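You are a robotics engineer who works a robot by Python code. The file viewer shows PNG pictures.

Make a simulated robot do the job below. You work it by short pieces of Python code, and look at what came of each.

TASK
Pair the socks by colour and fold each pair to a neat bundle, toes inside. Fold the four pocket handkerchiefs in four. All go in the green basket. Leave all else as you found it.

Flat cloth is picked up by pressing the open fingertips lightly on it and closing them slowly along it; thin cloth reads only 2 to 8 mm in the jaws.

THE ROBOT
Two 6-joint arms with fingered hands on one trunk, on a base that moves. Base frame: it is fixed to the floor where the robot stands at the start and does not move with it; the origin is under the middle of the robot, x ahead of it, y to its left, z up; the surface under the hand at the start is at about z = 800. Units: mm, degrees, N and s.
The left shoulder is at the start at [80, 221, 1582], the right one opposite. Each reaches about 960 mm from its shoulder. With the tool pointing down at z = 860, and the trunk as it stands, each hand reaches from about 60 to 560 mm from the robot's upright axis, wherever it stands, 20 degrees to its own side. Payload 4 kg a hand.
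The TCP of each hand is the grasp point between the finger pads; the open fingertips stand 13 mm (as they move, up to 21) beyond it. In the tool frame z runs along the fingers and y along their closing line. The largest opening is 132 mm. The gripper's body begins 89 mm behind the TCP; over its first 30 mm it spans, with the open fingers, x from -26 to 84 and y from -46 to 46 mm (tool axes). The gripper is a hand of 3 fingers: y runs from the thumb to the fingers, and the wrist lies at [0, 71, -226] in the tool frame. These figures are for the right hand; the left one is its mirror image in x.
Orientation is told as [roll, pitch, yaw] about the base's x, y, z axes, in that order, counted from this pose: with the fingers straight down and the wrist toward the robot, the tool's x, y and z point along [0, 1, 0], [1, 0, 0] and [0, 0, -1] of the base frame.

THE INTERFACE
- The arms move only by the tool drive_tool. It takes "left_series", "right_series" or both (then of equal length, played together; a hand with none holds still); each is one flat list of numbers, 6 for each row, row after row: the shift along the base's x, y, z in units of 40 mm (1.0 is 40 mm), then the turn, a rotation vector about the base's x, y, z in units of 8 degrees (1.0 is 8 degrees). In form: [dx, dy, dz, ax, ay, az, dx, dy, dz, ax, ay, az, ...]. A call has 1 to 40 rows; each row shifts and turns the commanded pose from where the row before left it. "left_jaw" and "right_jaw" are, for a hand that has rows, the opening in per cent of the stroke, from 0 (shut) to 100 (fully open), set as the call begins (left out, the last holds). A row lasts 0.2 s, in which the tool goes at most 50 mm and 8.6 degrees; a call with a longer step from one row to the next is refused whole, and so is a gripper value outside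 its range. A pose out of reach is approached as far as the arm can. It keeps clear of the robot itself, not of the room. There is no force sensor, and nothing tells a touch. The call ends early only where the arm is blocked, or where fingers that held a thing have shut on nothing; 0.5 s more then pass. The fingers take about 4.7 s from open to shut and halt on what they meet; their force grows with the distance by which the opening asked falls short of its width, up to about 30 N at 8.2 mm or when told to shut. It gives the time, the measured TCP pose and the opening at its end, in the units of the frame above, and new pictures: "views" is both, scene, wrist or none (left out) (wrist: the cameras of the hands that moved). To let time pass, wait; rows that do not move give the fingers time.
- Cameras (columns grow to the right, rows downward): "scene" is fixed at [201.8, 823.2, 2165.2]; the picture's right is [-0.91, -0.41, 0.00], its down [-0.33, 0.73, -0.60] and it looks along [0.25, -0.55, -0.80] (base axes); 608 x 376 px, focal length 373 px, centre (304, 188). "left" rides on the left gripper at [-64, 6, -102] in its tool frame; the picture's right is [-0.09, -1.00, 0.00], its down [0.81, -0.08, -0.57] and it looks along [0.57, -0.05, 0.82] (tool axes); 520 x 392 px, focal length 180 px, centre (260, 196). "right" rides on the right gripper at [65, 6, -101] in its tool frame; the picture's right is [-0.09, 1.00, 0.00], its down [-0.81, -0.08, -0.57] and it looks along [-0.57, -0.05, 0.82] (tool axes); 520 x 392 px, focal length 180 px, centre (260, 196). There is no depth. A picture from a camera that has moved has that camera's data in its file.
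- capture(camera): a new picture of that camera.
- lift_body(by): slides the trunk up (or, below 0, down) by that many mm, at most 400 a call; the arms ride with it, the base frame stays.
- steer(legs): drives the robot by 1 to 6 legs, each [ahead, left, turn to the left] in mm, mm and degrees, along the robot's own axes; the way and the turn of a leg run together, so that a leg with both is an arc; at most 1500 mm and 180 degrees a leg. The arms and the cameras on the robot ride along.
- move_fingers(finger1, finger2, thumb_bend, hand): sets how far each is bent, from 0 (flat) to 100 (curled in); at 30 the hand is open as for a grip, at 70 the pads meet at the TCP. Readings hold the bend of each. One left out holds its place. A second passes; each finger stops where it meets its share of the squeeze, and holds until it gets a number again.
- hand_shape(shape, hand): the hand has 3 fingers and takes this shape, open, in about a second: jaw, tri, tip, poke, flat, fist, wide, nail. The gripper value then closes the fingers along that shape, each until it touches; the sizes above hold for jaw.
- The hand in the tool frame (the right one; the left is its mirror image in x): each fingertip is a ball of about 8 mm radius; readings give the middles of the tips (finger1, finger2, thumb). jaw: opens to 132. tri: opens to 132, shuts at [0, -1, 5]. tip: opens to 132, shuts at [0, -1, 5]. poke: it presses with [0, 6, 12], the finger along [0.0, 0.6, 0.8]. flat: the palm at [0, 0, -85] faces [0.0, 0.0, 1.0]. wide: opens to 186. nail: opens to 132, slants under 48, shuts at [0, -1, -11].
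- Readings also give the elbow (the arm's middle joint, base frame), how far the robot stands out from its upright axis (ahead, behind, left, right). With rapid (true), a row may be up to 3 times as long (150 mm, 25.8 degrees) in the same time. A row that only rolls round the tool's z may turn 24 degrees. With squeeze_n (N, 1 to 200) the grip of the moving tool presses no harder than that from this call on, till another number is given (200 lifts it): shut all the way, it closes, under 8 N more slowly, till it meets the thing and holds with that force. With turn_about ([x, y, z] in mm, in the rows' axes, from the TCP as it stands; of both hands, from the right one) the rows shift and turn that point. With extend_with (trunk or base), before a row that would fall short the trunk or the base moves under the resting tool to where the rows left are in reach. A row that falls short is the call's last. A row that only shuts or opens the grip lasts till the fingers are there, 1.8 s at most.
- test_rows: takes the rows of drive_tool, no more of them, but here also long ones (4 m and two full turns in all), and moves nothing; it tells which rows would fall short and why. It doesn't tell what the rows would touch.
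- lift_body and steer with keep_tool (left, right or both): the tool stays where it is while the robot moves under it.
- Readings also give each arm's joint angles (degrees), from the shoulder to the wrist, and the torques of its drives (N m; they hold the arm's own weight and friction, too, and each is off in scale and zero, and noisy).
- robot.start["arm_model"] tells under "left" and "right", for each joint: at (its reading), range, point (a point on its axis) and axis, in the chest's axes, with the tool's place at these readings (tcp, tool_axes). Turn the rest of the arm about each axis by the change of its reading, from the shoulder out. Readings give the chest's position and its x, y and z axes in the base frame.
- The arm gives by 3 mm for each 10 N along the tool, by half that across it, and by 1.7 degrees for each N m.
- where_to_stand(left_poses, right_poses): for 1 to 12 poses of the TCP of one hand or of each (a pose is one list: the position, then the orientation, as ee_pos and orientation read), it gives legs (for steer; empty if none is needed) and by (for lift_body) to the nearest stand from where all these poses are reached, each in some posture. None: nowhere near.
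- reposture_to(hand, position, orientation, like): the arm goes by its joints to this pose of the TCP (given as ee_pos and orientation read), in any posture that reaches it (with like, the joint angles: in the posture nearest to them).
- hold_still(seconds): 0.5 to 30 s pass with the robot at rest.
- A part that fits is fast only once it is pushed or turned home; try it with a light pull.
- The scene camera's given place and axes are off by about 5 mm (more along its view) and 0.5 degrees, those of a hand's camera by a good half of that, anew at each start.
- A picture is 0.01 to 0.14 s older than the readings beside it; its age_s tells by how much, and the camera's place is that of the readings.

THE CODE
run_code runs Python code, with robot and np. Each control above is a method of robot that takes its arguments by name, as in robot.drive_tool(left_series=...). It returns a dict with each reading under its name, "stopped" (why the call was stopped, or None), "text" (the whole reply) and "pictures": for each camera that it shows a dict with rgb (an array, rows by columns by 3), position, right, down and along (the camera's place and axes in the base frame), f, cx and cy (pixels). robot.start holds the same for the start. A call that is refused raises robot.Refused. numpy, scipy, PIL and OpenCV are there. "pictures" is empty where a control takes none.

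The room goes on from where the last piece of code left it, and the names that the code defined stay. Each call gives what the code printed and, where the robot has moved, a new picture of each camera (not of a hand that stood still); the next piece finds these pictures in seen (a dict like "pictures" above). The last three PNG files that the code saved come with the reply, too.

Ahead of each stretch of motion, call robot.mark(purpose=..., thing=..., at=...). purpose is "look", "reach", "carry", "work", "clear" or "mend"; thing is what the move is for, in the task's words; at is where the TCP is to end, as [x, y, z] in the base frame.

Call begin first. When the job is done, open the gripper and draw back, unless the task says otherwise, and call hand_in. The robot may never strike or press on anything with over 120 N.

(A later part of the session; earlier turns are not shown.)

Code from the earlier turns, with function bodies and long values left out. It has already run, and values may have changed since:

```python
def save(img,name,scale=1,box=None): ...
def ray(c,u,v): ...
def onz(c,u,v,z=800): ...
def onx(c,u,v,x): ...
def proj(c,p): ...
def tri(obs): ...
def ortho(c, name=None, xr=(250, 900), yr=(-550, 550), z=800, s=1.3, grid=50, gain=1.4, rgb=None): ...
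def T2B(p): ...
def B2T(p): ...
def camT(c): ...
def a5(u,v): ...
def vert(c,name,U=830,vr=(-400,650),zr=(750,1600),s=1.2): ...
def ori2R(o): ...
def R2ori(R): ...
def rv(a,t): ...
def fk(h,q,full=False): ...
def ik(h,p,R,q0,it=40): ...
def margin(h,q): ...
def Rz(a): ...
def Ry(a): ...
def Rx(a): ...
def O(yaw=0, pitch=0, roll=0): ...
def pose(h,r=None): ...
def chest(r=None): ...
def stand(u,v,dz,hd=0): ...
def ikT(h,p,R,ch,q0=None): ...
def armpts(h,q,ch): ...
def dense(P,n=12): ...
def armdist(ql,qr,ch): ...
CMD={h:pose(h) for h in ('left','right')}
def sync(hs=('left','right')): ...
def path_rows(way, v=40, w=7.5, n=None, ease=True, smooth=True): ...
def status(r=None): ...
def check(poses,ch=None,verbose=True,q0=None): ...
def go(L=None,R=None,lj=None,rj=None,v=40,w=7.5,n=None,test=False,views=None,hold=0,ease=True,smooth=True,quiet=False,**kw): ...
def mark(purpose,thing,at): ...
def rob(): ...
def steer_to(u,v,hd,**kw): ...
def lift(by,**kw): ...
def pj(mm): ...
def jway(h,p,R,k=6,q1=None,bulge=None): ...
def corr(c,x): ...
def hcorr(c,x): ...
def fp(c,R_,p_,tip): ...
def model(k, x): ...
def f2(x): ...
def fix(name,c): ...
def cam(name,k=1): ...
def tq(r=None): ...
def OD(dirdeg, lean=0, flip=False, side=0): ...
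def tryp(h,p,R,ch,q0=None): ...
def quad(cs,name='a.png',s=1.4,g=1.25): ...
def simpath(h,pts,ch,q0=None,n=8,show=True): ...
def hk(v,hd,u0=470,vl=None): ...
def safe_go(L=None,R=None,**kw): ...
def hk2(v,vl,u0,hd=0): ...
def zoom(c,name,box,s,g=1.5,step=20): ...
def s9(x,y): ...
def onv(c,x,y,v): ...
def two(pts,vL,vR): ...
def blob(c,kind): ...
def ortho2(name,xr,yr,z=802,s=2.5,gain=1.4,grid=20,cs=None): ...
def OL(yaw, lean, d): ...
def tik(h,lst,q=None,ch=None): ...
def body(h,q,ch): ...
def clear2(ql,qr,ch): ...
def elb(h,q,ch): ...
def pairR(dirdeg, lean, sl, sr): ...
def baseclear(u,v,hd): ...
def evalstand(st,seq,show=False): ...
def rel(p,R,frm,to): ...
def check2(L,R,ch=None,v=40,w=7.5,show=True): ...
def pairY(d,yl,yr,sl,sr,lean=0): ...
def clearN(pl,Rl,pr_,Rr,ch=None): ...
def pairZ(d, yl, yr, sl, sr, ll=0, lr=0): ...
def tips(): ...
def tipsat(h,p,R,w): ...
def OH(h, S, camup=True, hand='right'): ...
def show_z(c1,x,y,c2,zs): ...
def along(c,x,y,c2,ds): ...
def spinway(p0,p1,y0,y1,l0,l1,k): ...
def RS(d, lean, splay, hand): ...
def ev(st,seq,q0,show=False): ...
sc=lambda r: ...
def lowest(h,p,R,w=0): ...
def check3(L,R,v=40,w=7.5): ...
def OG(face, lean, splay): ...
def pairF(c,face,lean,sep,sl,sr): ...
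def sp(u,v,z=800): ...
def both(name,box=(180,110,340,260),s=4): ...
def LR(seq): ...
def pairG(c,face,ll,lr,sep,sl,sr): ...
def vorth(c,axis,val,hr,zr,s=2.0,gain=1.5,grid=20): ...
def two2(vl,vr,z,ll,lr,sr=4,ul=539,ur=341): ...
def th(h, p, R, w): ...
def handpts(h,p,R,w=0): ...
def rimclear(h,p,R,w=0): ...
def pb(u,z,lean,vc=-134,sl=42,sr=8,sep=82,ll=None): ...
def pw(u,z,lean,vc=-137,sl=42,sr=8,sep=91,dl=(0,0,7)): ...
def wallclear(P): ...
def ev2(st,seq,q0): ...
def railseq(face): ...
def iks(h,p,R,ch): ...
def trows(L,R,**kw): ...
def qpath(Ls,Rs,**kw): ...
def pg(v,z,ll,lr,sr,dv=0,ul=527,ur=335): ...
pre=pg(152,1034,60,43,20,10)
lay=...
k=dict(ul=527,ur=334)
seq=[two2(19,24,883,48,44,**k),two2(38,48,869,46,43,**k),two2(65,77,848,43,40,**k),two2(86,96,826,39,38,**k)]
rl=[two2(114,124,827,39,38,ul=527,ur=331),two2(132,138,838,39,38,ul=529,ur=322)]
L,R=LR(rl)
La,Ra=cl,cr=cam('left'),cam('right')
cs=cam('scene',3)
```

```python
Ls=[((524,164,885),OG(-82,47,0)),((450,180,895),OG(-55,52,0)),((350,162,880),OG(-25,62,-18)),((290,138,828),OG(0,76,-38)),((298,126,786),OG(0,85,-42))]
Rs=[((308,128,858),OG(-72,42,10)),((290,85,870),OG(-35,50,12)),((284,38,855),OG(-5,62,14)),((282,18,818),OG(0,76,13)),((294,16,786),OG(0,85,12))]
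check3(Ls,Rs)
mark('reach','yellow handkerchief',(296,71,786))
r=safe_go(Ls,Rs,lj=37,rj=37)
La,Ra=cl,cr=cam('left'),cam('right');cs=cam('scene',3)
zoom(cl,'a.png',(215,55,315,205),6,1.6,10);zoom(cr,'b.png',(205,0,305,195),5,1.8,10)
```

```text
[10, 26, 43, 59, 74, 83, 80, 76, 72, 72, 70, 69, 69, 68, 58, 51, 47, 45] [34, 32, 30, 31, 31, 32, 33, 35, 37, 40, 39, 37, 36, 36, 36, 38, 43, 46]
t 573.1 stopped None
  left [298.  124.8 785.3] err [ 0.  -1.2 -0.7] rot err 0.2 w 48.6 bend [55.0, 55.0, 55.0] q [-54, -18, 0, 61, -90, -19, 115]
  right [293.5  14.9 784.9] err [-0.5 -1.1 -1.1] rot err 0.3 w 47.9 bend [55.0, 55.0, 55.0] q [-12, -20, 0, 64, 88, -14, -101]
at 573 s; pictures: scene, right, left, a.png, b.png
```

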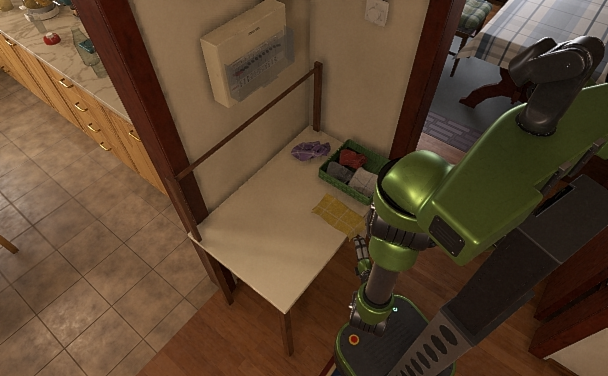

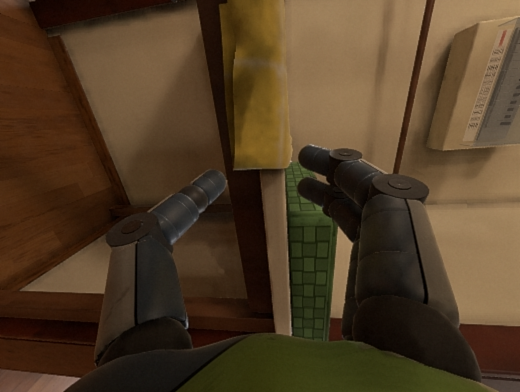

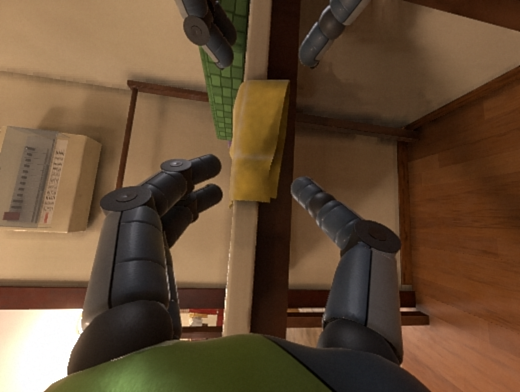

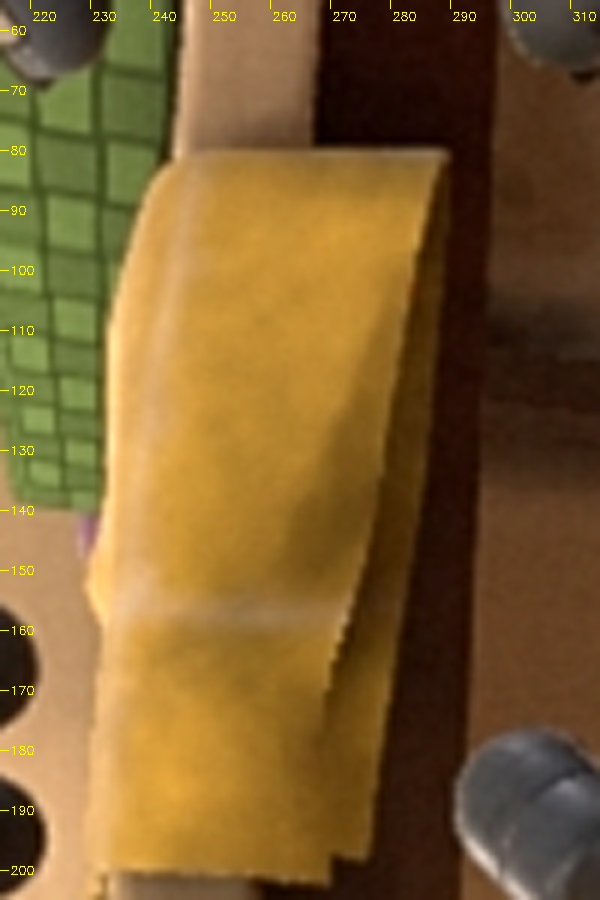

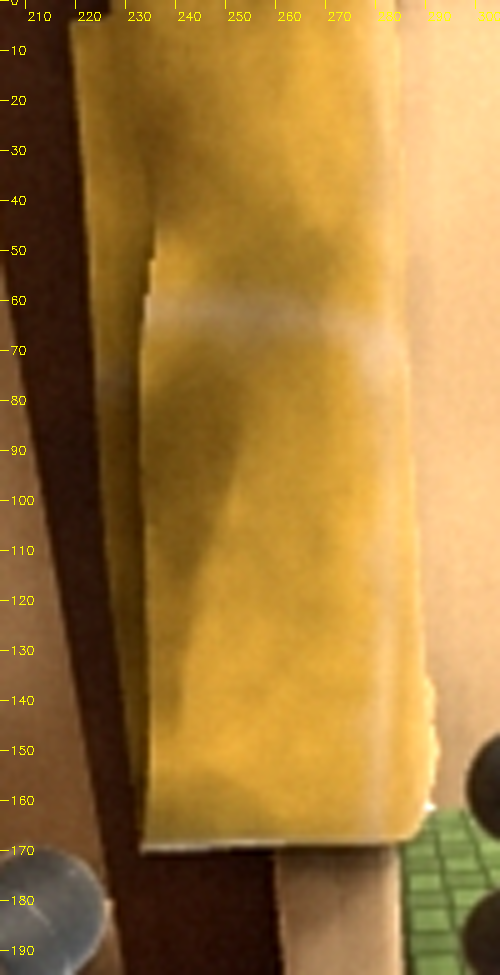

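```python
print('fold end',tri([(cl,289.5,80),(cr,233,170.5)]))
print('top line',tri([(cl,273,156.5),(cr,234,62)]))
print('low line',tri([(cl,282,155),(cr,224,76)]))
for px in [(270,202.5),(276.5,198),(279,175),(287,120),(289,95)]:
    print(px,[onx(cl,*px,u).round(0).tolist() for u in (330,336,342,347)])
for px in [(219,8),(222,40),(227,120),(231,155)]:
    print(px,[onx(cr,*px,u).round(0).tolist() for u in (330,336,342,347)])
```

```text
fold end (array([325.82856045,  14.83229316, 757.13876385]), [np.float64(0.9734145732149688), np.float64(0.9734145732150878)])
top line (array([328.75107342,  90.18345973, 768.45284467]), [np.float64(1.4508164211506867), np.float64(1.450816421150725)])
low line (array([336.95588662,  84.70411549, 757.96931962]), [np.float64(1.3035917797087033), np.float64(1.3035917797087502)])
(270, 202.5) [[330.0, 132.0, 767.0], [336.0, 131.0, 766.0], [342.0, 131.0, 765.0], [347.0, 130.0, 764.0]]
(276.5, 198) [[330.0, 127.0, 761.0], [336.0, 127.0, 760.0], [342.0, 126.0, 758.0], [347.0, 125.0, 757.0]]
(279, 175) [[330.0, 106.0, 760.0], [336.0, 105.0, 759.0], [342.0, 103.0, 757.0], [347.0, 102.0, 756.0]]
(287, 120) [[330.0, 52.0, 755.0], [336.0, 49.0, 754.0], [342.0, 45.0, 752.0], [347.0, 42.0, 751.0]]
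(289, 95) [[330.0, 27.0, 755.0], [336.0, 22.0, 753.0], [342.0, 18.0, 751.0], [347.0, 14.0, 750.0]]
(219, 8) [[330.0, 120.0, 764.0], [336.0, 122.0, 763.0], [342.0, 125.0, 761.0], [347.0, 127.0, 760.0]]
(222, 40) [[330.0, 103.0, 763.0], [336.0, 106.0, 762.0], [342.0, 108.0, 760.0], [347.0, 109.0, 759.0]]
(227, 120) [[330.0, 54.0, 758.0], [336.0, 54.0, 757.0], [342.0, 54.0, 755.0], [347.0, 55.0, 754.0]]
(231, 155) [[330.0, 27.0, 757.0], [336.0, 26.0, 756.0], [342.0, 25.0, 754.0], [347.0, 24.0, 752.0]]
at 573 s; pictures: none, as the robot has not moved
```

```python
eL=np.array([0.3,-0.5,0.]);eR=np.array([-0.5,-0.5,-0.5])
RL=OG(0,85,-42);RR=OG(0,85,12);w=48.3
vl,vr=112.5,26
pl=[(320,vl+6,748),(347,vl,746),(347,vl,757),(338,vl,767),(327,vl,777),(323,vl,791)]
pr=[(316,vr-3,744),(344,vr,742),(345,vr,756),(337,vr,766),(326,vr,777),(322,vr,791)]
Ls=[(th('left',p,RL,w)-eL,RL) for p in pl];Rs=[(th('right',p,RR,w)-eR,RR) for p in pr]
check3(Ls,Rs,v=14)
print(Ls[1][0].round(),Rs[1][0].round(),tipsat('left',*Ls[1],w) if False else '')
for h,S in(('left',Ls),('right',Rs)):
    P=handpts(h,*S[1],w)[:45];m=(P[:,0]+P[:,3]>349)&(P[:,2]>790);print(h,'finger low over table',(P[m,2]-P[m,3]).min().round(1))
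```

```text
[42, 36, 30, 26, 25, 25, 25, 25, 26] [48, 50, 52, 54, 53, 50, 48, 45, 44]
[347. 116. 780.] [344.  26. 776.] 
left finger low over table 799.6
right finger low over table 796.5
at 573 s; pictures: none, as the robot has not moved
```

```python
w=66
Ls=[(th('left',p,RL,w)-eL,RL) for p in pl];Rs=[(th('right',p,RR,w)-eR,RR) for p in pr]
for h,S in(('left',Ls),('right',Rs)):
    P=handpts(h,*S[1],w)[:45];m=(P[:,0]+P[:,3]>349)&(P[:,2]>790);print(h,'finger low over table',(P[m,2]-P[m,3]).min().round(1))
print([rimclear('right',*x,w) for x in Rs])
mark('reach','yellow handkerchief',(320,69,811))
safe_go(Ls[:2],Rs[:2],lj=50,rj=50,n=6)
tips()
La,Ra=cl,cr=cam('left'),cam('right')
both('b.png',(150,60,370,260),3)
```

```text
left finger low over table 817.2
right finger low over table 814.2
[(57, 56, 268), (51, 50, 261), (51, 50, 261), (53, 52, 263), (56, 55, 267), (59, 58, 269)]
t 574.7 stopped None
  left [346.9 114.4 787.5] err [-0.6 -1.2 -0.9] rot err 0.2 w 65.7 bend [50.0, 50.0, 50.0] q [-39, -14, 0, 59, -98, -8, 110]
  right [343.4  24.3 783.7] err [-1.  -1.4 -1.3] rot err 0.3 w 66.1 bend [50.0, 50.0, 50.0] q [-17, -13, 0, 59, 82, -10, -91]
left [[-12.2, 40.9, 5.2], [12.4, 41.2, 4.4], [-0.9, -41.9, 4.1]] [[346.2, 101.8, 828.6], [362.1, 120.6, 827.5], [345.6, 111.0, 745.5]]
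right [[11.8, 41.9, 5.5], [-12.2, 41.2, 5.9], [-0.4, -41.7, 3.7]] [[349.9, 37.0, 825.2], [355.3, 13.7, 824.0], [343.5, 24.7, 741.8]]
at 575 s; pictures: scene, right, left, b.png
```

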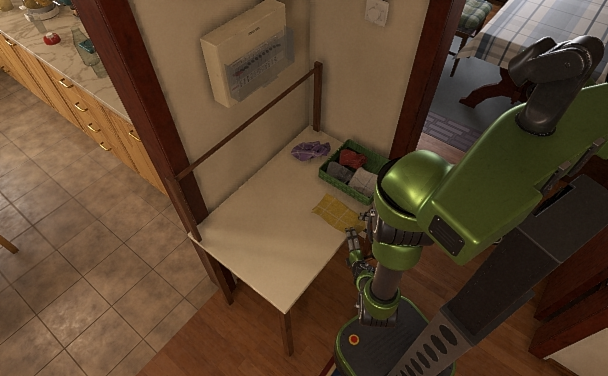

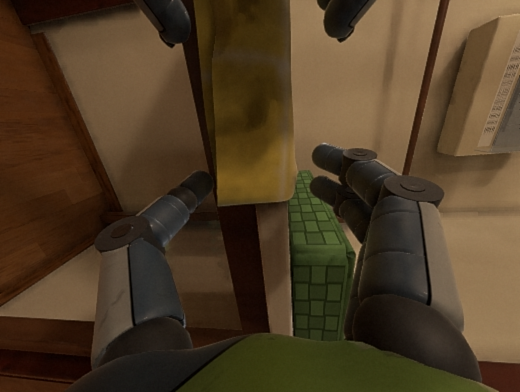

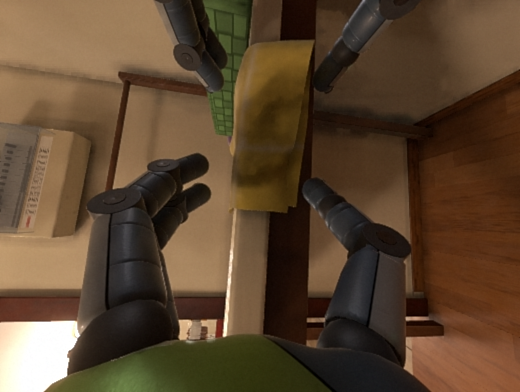

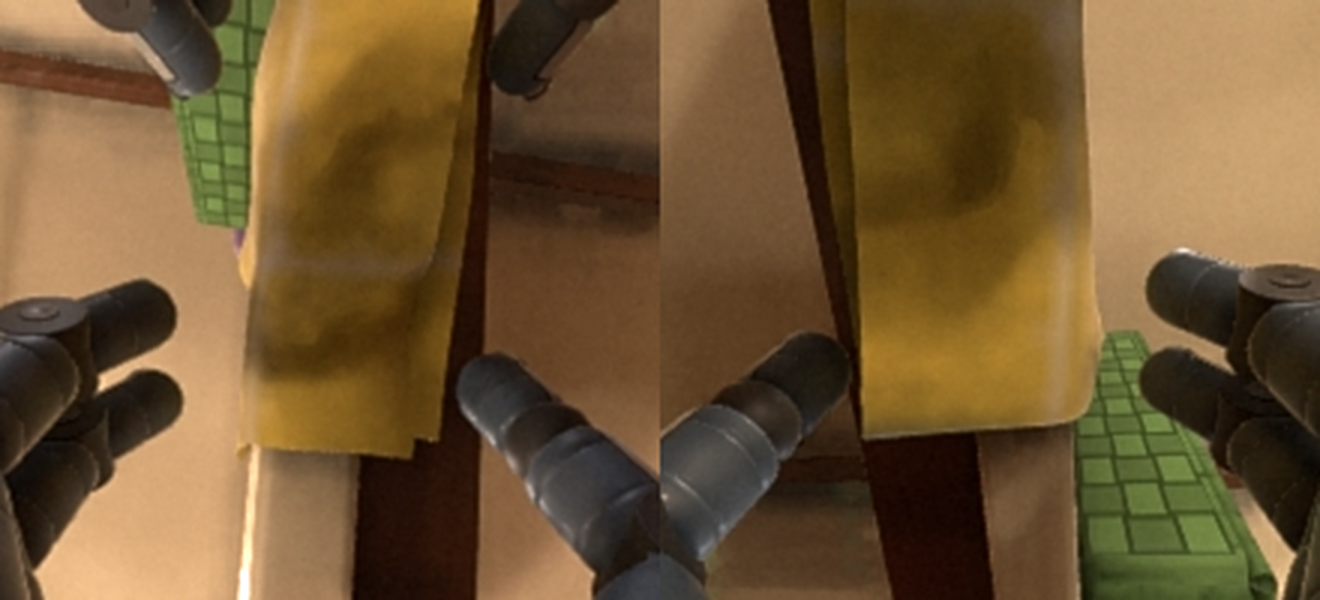

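```python
eL=np.array([-0.5,-1.2,-0.5]);eR=np.array([-0.8,-1.2,-0.8])
Ls=[(th('left',p,RL,w)-eL,RL) for p in pl];Rs=[(th('right',p,RR,w)-eR,RR) for p in pr]
r=safe_go(Ls[2:],Rs[2:],v=10)
tips()
La,Ra=cl,cr=cam('left'),cam('right')
both('b.png',(150,60,370,260),3)
```

```text
t 577.5 stopped None
  left [324.8 115.4 832.4] err [ 0.5 -0.9 -1.5] rot err 0.2 w 65.7 bend [50.0, 50.0, 50.0] q [-46, -22, 0, 75, -59, -16, 76]
  right [322.6  24.9 833.4] err [-0.1 -1.5 -0.9] rot err 0.4 w 66.1 bend [50.0, 50.0, 50.0] q [-17, -22, 0, 77, 45, -14, -54]
left [[-12.2, 40.9, 5.2], [12.4, 41.2, 4.4], [-0.9, -41.9, 4.1]] [[324.1, 102.8, 873.5], [340.0, 121.6, 872.4], [323.5, 112.1, 790.4]]
right [[11.8, 41.9, 5.5], [-12.2, 41.2, 5.9], [-0.4, -41.7, 3.7]] [[329.0, 37.6, 874.9], [334.4, 14.2, 873.7], [322.7, 25.3, 791.5]]
at 577 s; pictures: scene, right, left, b.png
```

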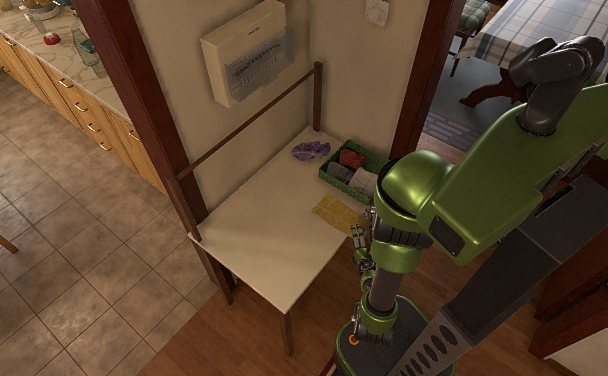

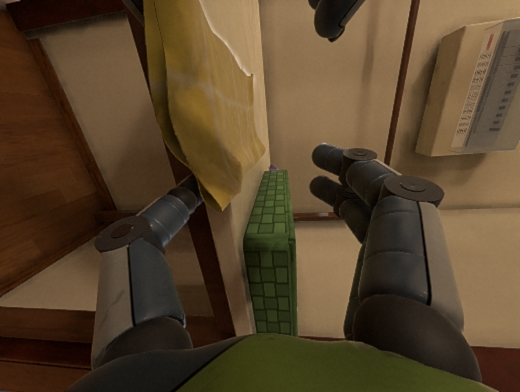

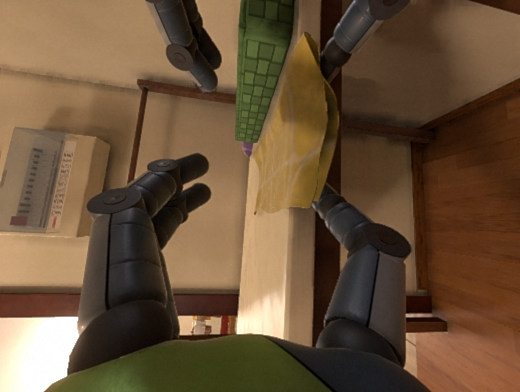

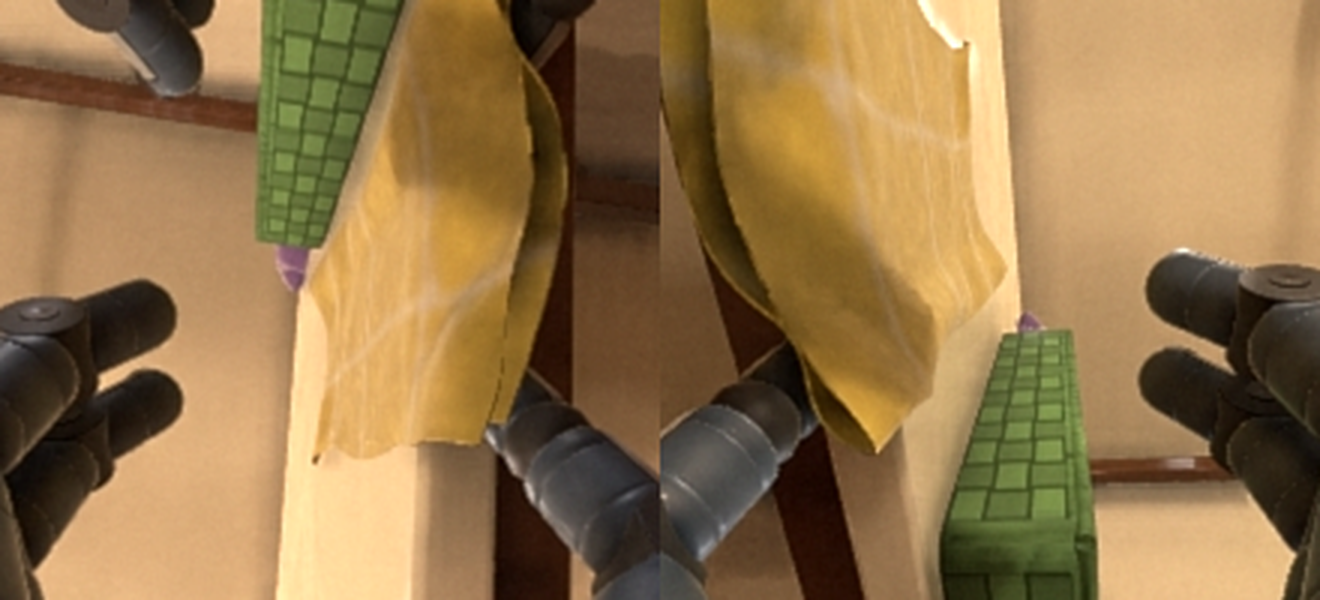

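```python
pL=CMD['left'][0].copy();pR=CMD['right'][0].copy();pL[2]=811;pR[2]=811;pL[0]=322.5;pR[0]=322;pR[1]+=1
r=go([(pL,RL)],[(pR,RR)],lj=0,rj=0,n=13,hold=3);tips()
La,Ra=cl,cr=cam('left'),cam('right')
both('b.png',(150,60,370,260),3)
```

```text
t 580.7 stopped None
  left [323.3 114.8 810.2] err [ 0.8 -1.5 -0.8] rot err 0.2 w 0.0 bend [71.0, 71.0, 70.0] q [-46, -19, 0, 68, -74, -14, 91]
  right [322.4  25.8 810.3] err [ 0.4 -1.6 -0.7] rot err 0.4 w 0.0 bend [72.0, 72.0, 70.0] q [-17, -20, 0, 70, 59, -12, -68]
left [[-11.5, 5.2, 5.0], [12.3, 4.5, 6.1], [0.3, -6.8, 4.9]] [[319.8, 103.0, 815.7], [336.4, 119.8, 813.6], [326.5, 111.8, 803.1]]
right [[11.5, 3.3, 5.8], [-11.6, 3.0, 7.0], [-0.8, -8.5, 5.5]] [[325.8, 38.3, 813.3], [331.9, 16.0, 812.5], [327.2, 26.2, 801.4]]
at 581 s; pictures: scene, right, left, b.png
```

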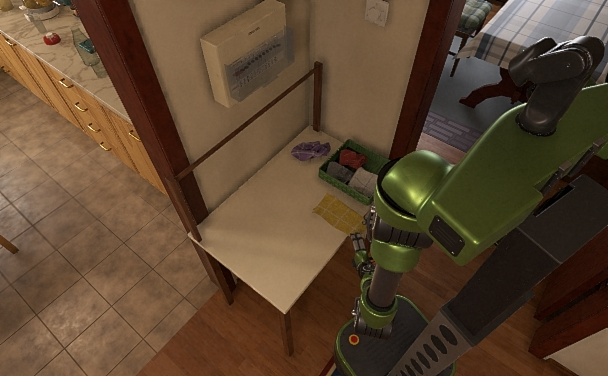

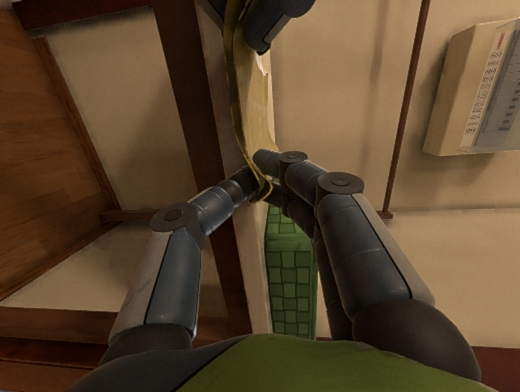

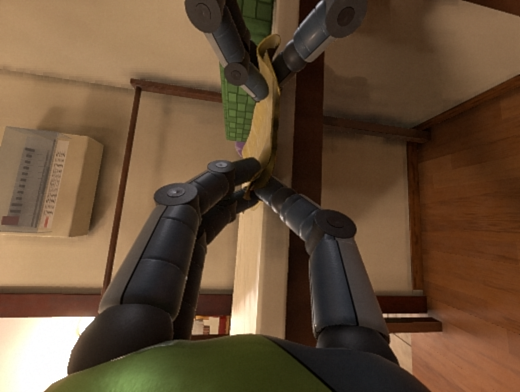

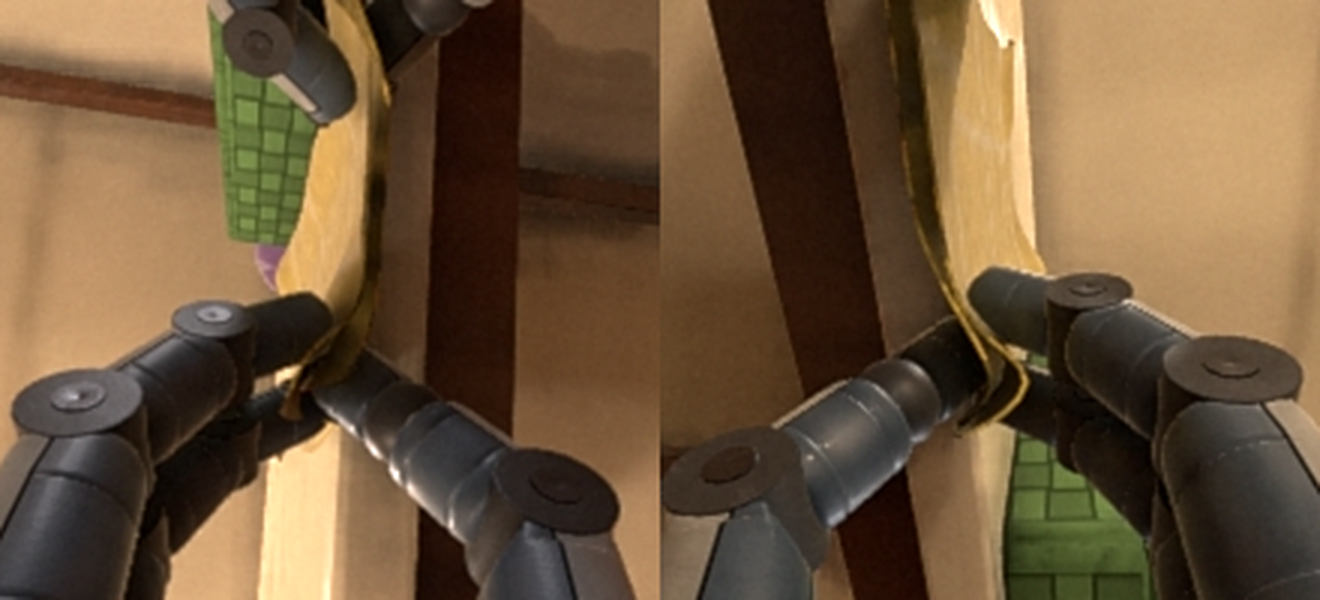

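```python
def pw(u,z,lean,vc=-137,sl=42,sr=8,sep=87,dl=(0,0,3)):
    a,b=pb(u,z,lean,vc,sl,sr,sep);return ((np.array(a[0],float)+dl,a[1]),b)
carry=[pw(326,860,82,70,42,12,88,(0,0,0)),pw(348,950,74,64,42,12,87,(0,0,0)),pw(374,1040,68,44,42,12,87,(0,0,1)),pw(385,1100,68,-15,42,11),pw(378,1102,68,-95,42,10),pw(372,1094,66,-138)]
L,R=LR(carry);check3(L,R)
mark('carry','yellow handkerchief',(372,-138,1094))
r=safe_go(L,R,v=34,hold=2)
La,Ra=cl,cr=cam('left'),cam('right')
ortho2('a.png',(330,540),(-300,-20),z=872,s=2.5,cs=(cl,cr));quad([cl,cr],'b.png')
```

```text
[24, 23, 23, 23, 22, 22, 22, 22, 21, 20, 19, 17, 15] [44, 40, 38, 38, 32, 26, 22, 18, 17, 18, 19, 17, 16]
t 585.1 stopped None
  left [ 372.9  -95.6 1095.9] err [ 0.9 -1.1 -1.1] rot err 0.3 w 0.0 bend [71.0, 71.0, 70.0] q [-48, 0, 0, 112, -2, -76, 31]
  right [ 372.7 -182.7 1093.9] err [ 0.7 -1.2 -0.1] rot err 0.4 w 0.0 bend [72.0, 72.0, 70.0] q [21, -9, 0, 125, 21, -98, -40]
at 585 s; pictures: scene, right, left, a.png, b.png
```

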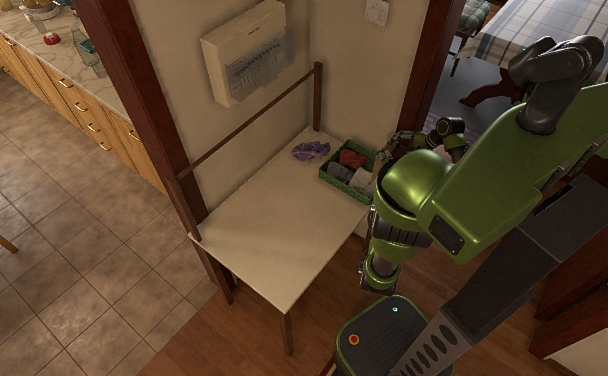

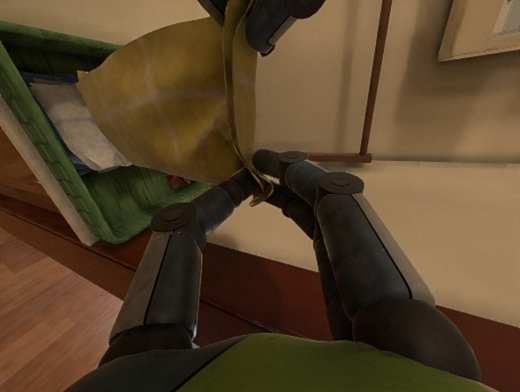

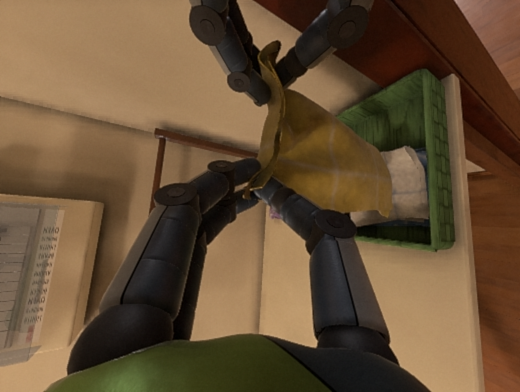

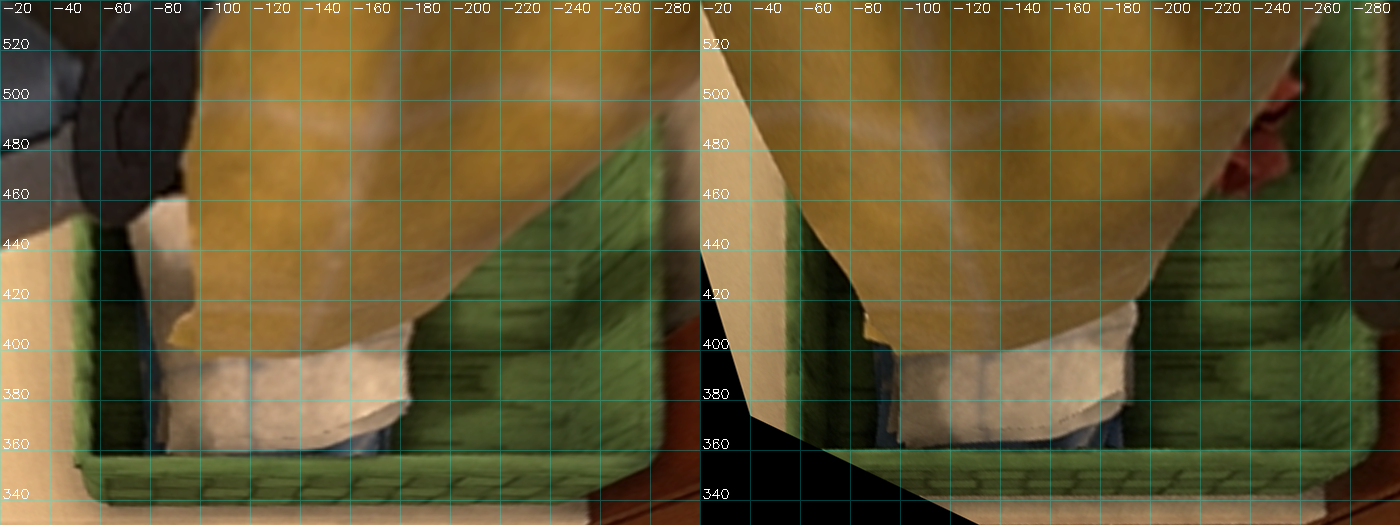

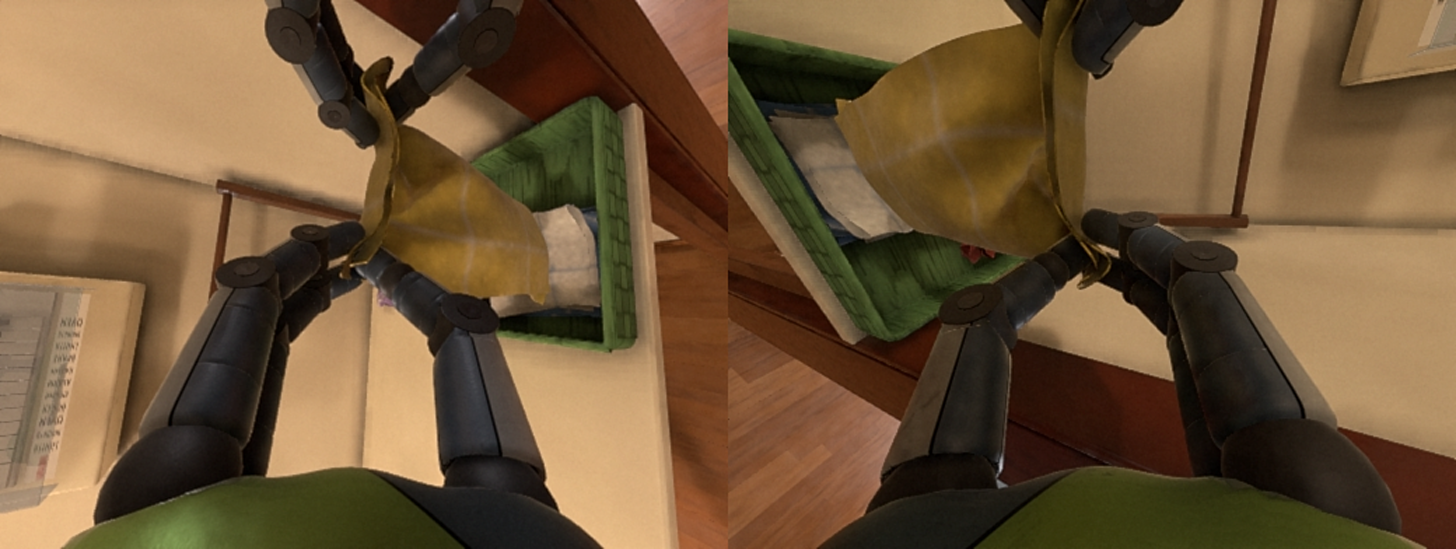

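```python
vc=-138
down=[pw(360,1074,64,vc),pw(350,1057,62,vc)]
lay=[pw(347,1046,62,vc),pw(357,1034,61,vc),pw(393,1012,59,vc),pw(453,972,54,vc,dl=(1,0,3)),pw(512,930,50,vc,dl=(1,0,2)),pw(538,911,48,vc,dl=(1,0,2))]
L,R=LR(down+lay);check3(L,R,v=28);print([(rimclear('left',*s[0]),rimclear('right',*s[1])) for s in lay])
mark('work','yellow handkerchief',(538,vc,911))
r=safe_go(L,R,v=28)
La,Ra=cl,cr=cam('left'),cam('right')
ortho2('a.png',(330,600),(-300,-20),z=832,s=2.5,cs=(cl,cr),gain=1.8);quad([cl,cr],'b.png',g=1.5)
```

```text
[15, 15, 15, 15, 15, 15, 15, 15, 15, 15, 15, 15] [16, 17, 19, 21, 22, 23, 24, 25, 27, 29, 32, 33]
[((159, 160, 171), (164, 206, 72)), ((146, 146, 171), (150, 195, 70)), ((118, 118, 171), (121, 175, 52)), ((86, 82, 171), (87, 151, 13)), ((91, 43, 171), (87, 127, 12)), ((107, 27, 171), (100, 117, 12))]
t 589.0 stopped None
  left [540.  -96.4 911.2] err [ 1.  -1.9 -1.8] rot err 0.1 w 0.0 bend [71.0, 71.0, 70.0] q [-25, 20, 0, 60, 26, -60, 4]
  right [ 538.9 -182.7  910.7] err [ 0.9 -1.2 -0.3] rot err 0.3 w 0.0 bend [72.0, 72.0, 70.0] q [5, 18, 0, 69, 8, -82, -29]
at 589 s; pictures: scene, right, left, a.png, b.png
```

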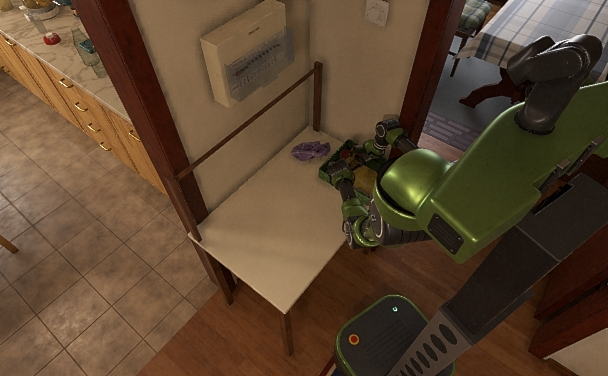

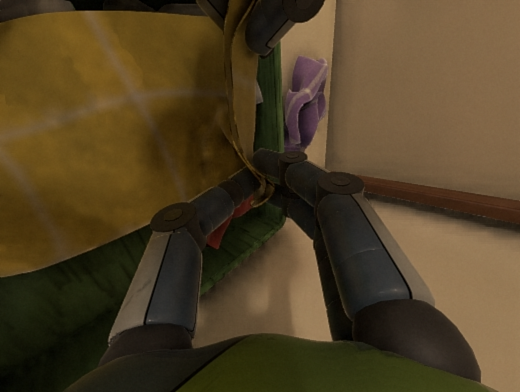

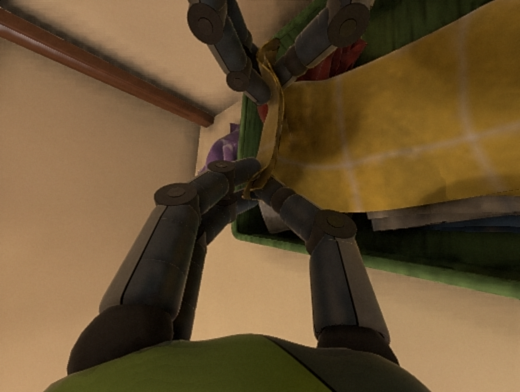

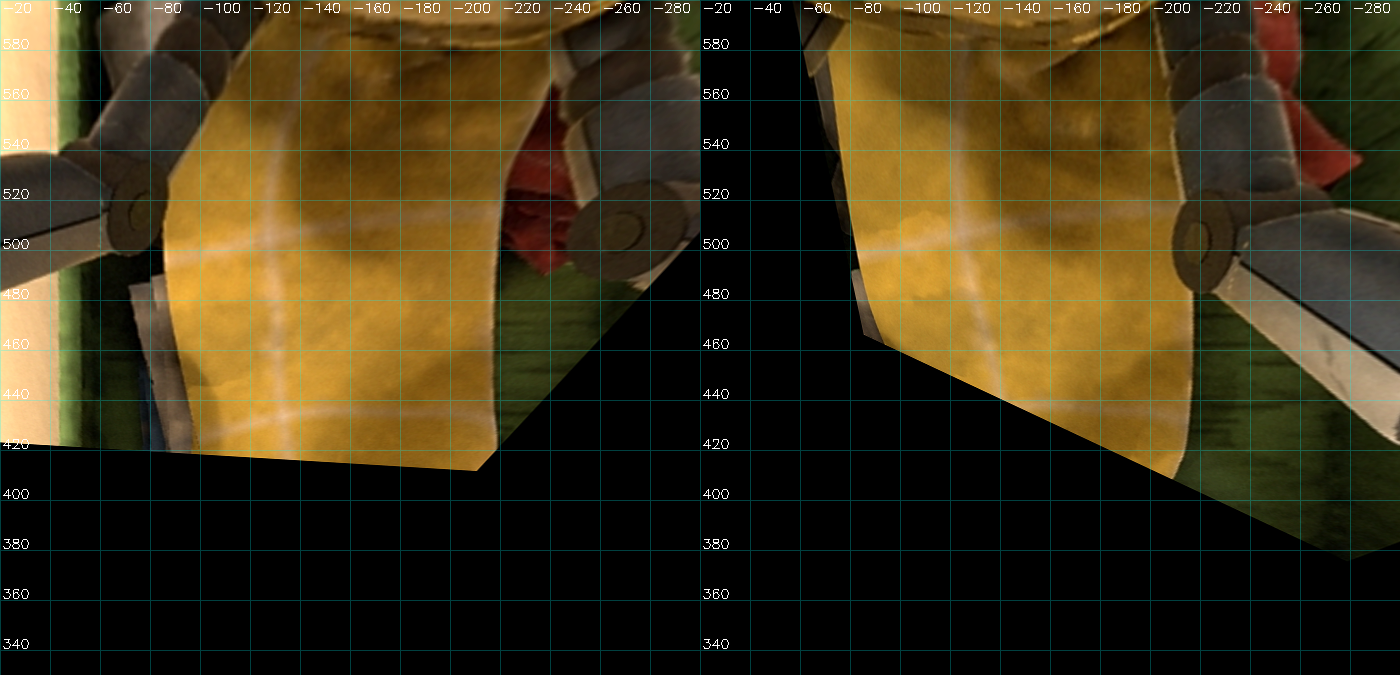

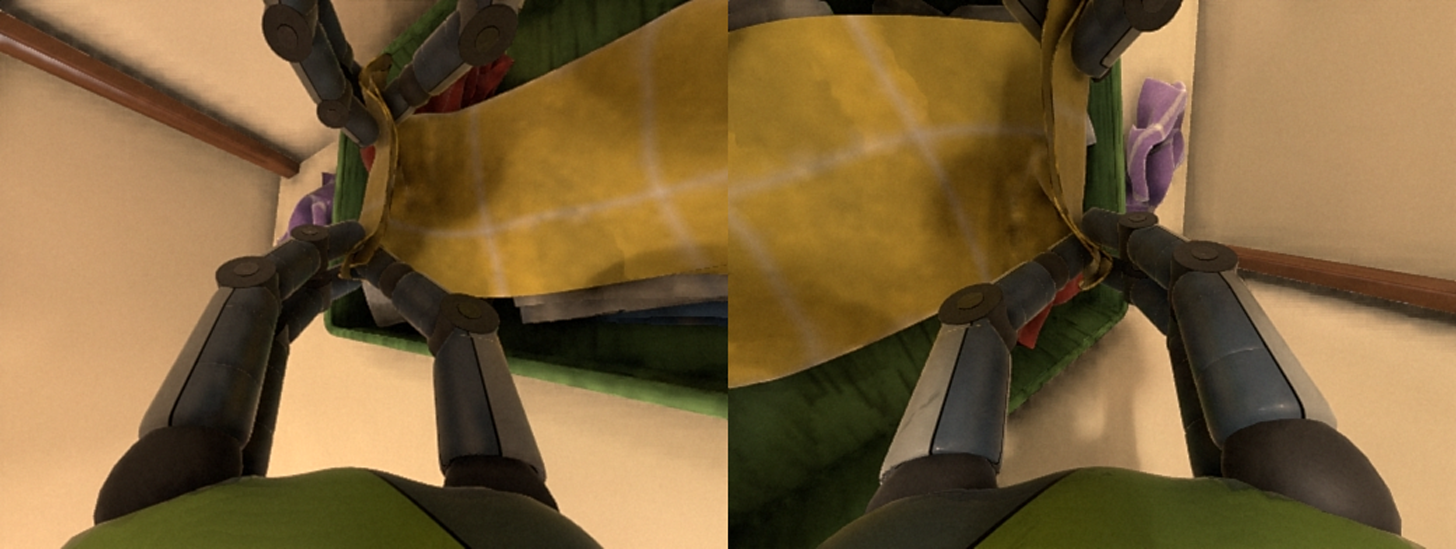

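```python
ret=[pw(520,921,45,-140,dl=(0,0,2)),pw(493,921,40,-144,43,7,dl=(-2,0,2)),pw(467,910,33,-149,45,5,dl=(-5,0,2)),pw(447,898,27,-153,46,4,dl=(-7,0,1))]
fin=[pw(431,882,20,-157,47,3,dl=(-8,0,1))]
L,R=LR(ret+fin);check3(L,R,v=24);print([(rimclear('left',*s[0]),rimclear('right',*s[1])) for s in ret+fin])
L,R=LR(ret)
mark('work','yellow handkerchief',(431,-157,882))
r=safe_go(L,R,v=24)
La,Ra=cl,cr=cam('left'),cam('right')
ortho2('a.png',(330,600),(-300,-20),z=832,s=2.5,cs=(cl,cr),gain=1.8);quad([cl,cr],'b.png',g=1.6)
```

```text
[15, 15, 15, 16, 16, 17, 17] [29, 24, 20, 16, 12, 9, 8]
[((94, 40, 169), (91, 123, 10)), ((72, 45, 165), (73, 127, 10)), ((49, 42, 160), (56, 126, 13)), ((33, 37, 157), (44, 125, 13)), ((21, 31, 153), (30, 125, 13))]
t 591.0 stopped None
  left [ 440.9 -111.2  897.6] err [ 0.9 -1.7 -1.4] rot err 0.1 w 0.0 bend [71.0, 71.0, 70.0] q [-28, 17, 0, 63, 41, -72, 10]
  right [ 447.1 -197.9  898.3] err [ 0.1 -1.4  0.3] rot err 0.2 w 0.0 bend [72.0, 71.0, 70.0] q [5, 16, 0, 76, -3, -105, -26]
at 591 s; pictures: scene, right, left, a.png, b.png
```

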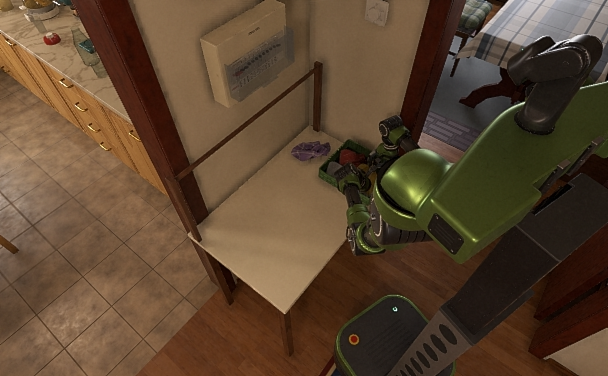

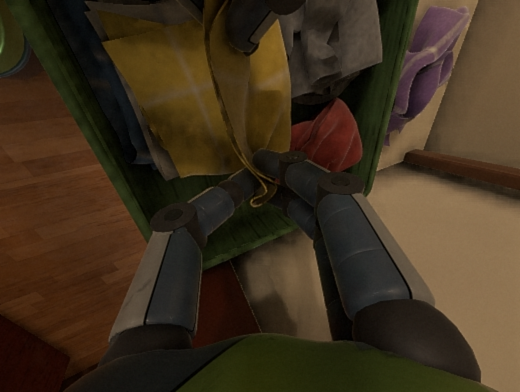

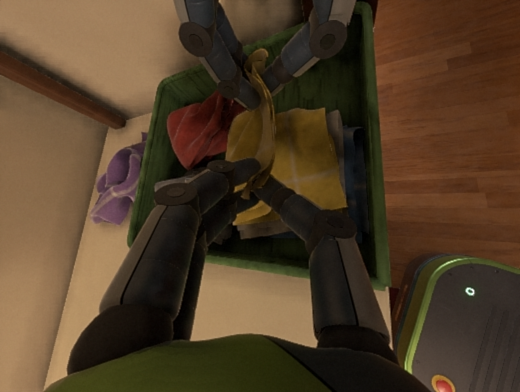

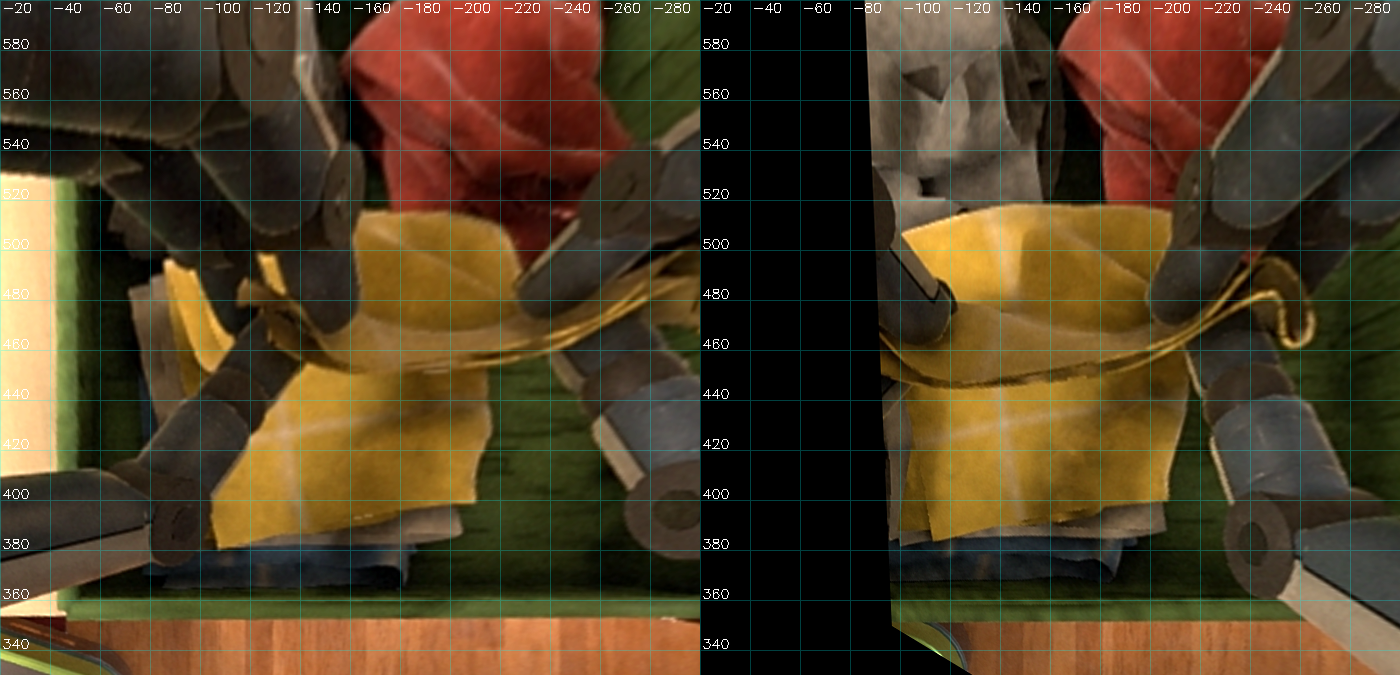

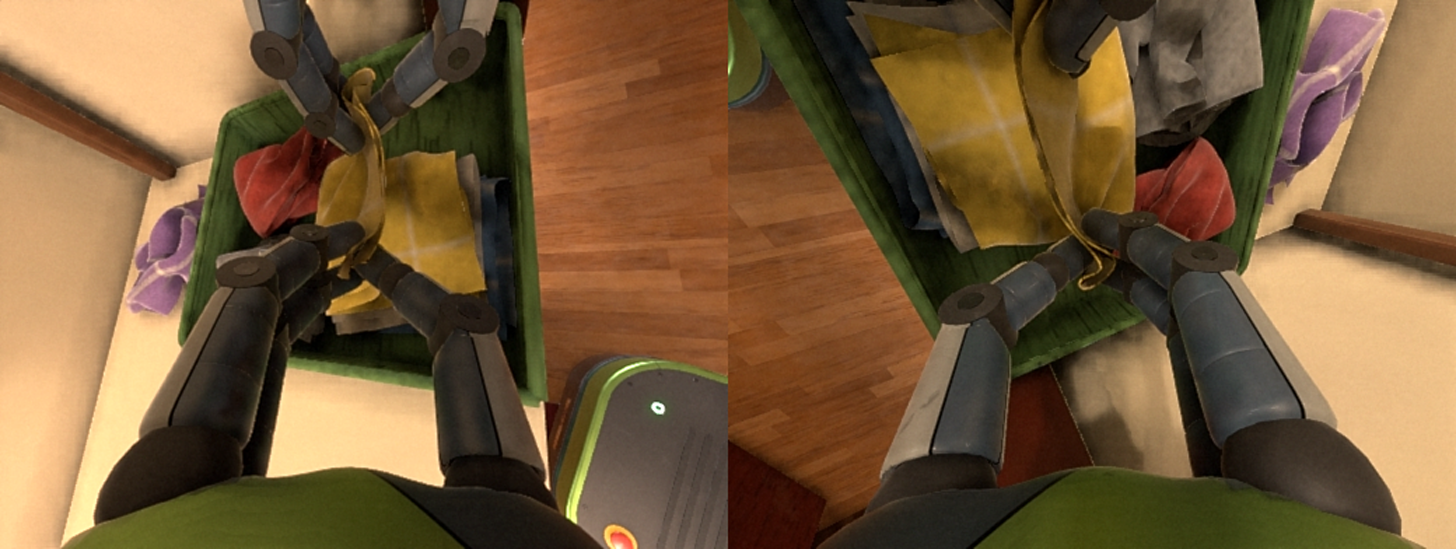

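```python
fin=[pw(436,880,20,-154,47,3,dl=(-15,0,1))]
up=[pw(427,893,24,-153,47,3,sep=90,dl=(-13,0,1)),pw(414,938,38,-144,44,5,sep=98,dl=(-8,0,2))]
L,R=LR(fin+up);check3(L,R,v=24);print([(rimclear('left',*s[0],21),rimclear('right',*s[1],21)) for s in fin+up])
L,R=LR(fin);safe_go(L,R,v=12,quiet=True)
mark('clear','yellow handkerchief',(410,-144,938))
go(L=[(None,None)],R=[(None,None)],lj=16,rj=16,hold=3,quiet=True)
L,R=LR(up);r=safe_go(L,R,v=22)
La,Ra=cl,cr=cam('left'),cam('right')
ortho2('a.png',(330,600),(-300,-20),z=840,s=2.5,cs=(cl,cr),gain=1.8);quad([cl,cr],'b.png',g=1.6)
```

```text
[17, 19, 22, 24, 25] [11, 9, 10, 11, 13]
[((13, 26, 156), (24, 123, 16)), ((21, 33, 158), (28, 126, 15)), ((57, 60, 171), (59, 143, 12))]
t 596.1 stopped None
  left [407.5 -96.2 939.2] err [ 1.5 -1.2 -0.8] rot err 0.3 w 21.3 bend [64.0, 64.0, 64.0] q [-34, 7, 0, 84, 29, -72, 19]
  right [ 414.5 -195.   937.5] err [ 0.5 -2.  -0.5] rot err 0.3 w 21.7 bend [64.0, 63.0, 63.0] q [9, 5, 0, 94, 2, -103, -30]
at 596 s; pictures: scene, right, left, a.png, b.png
```

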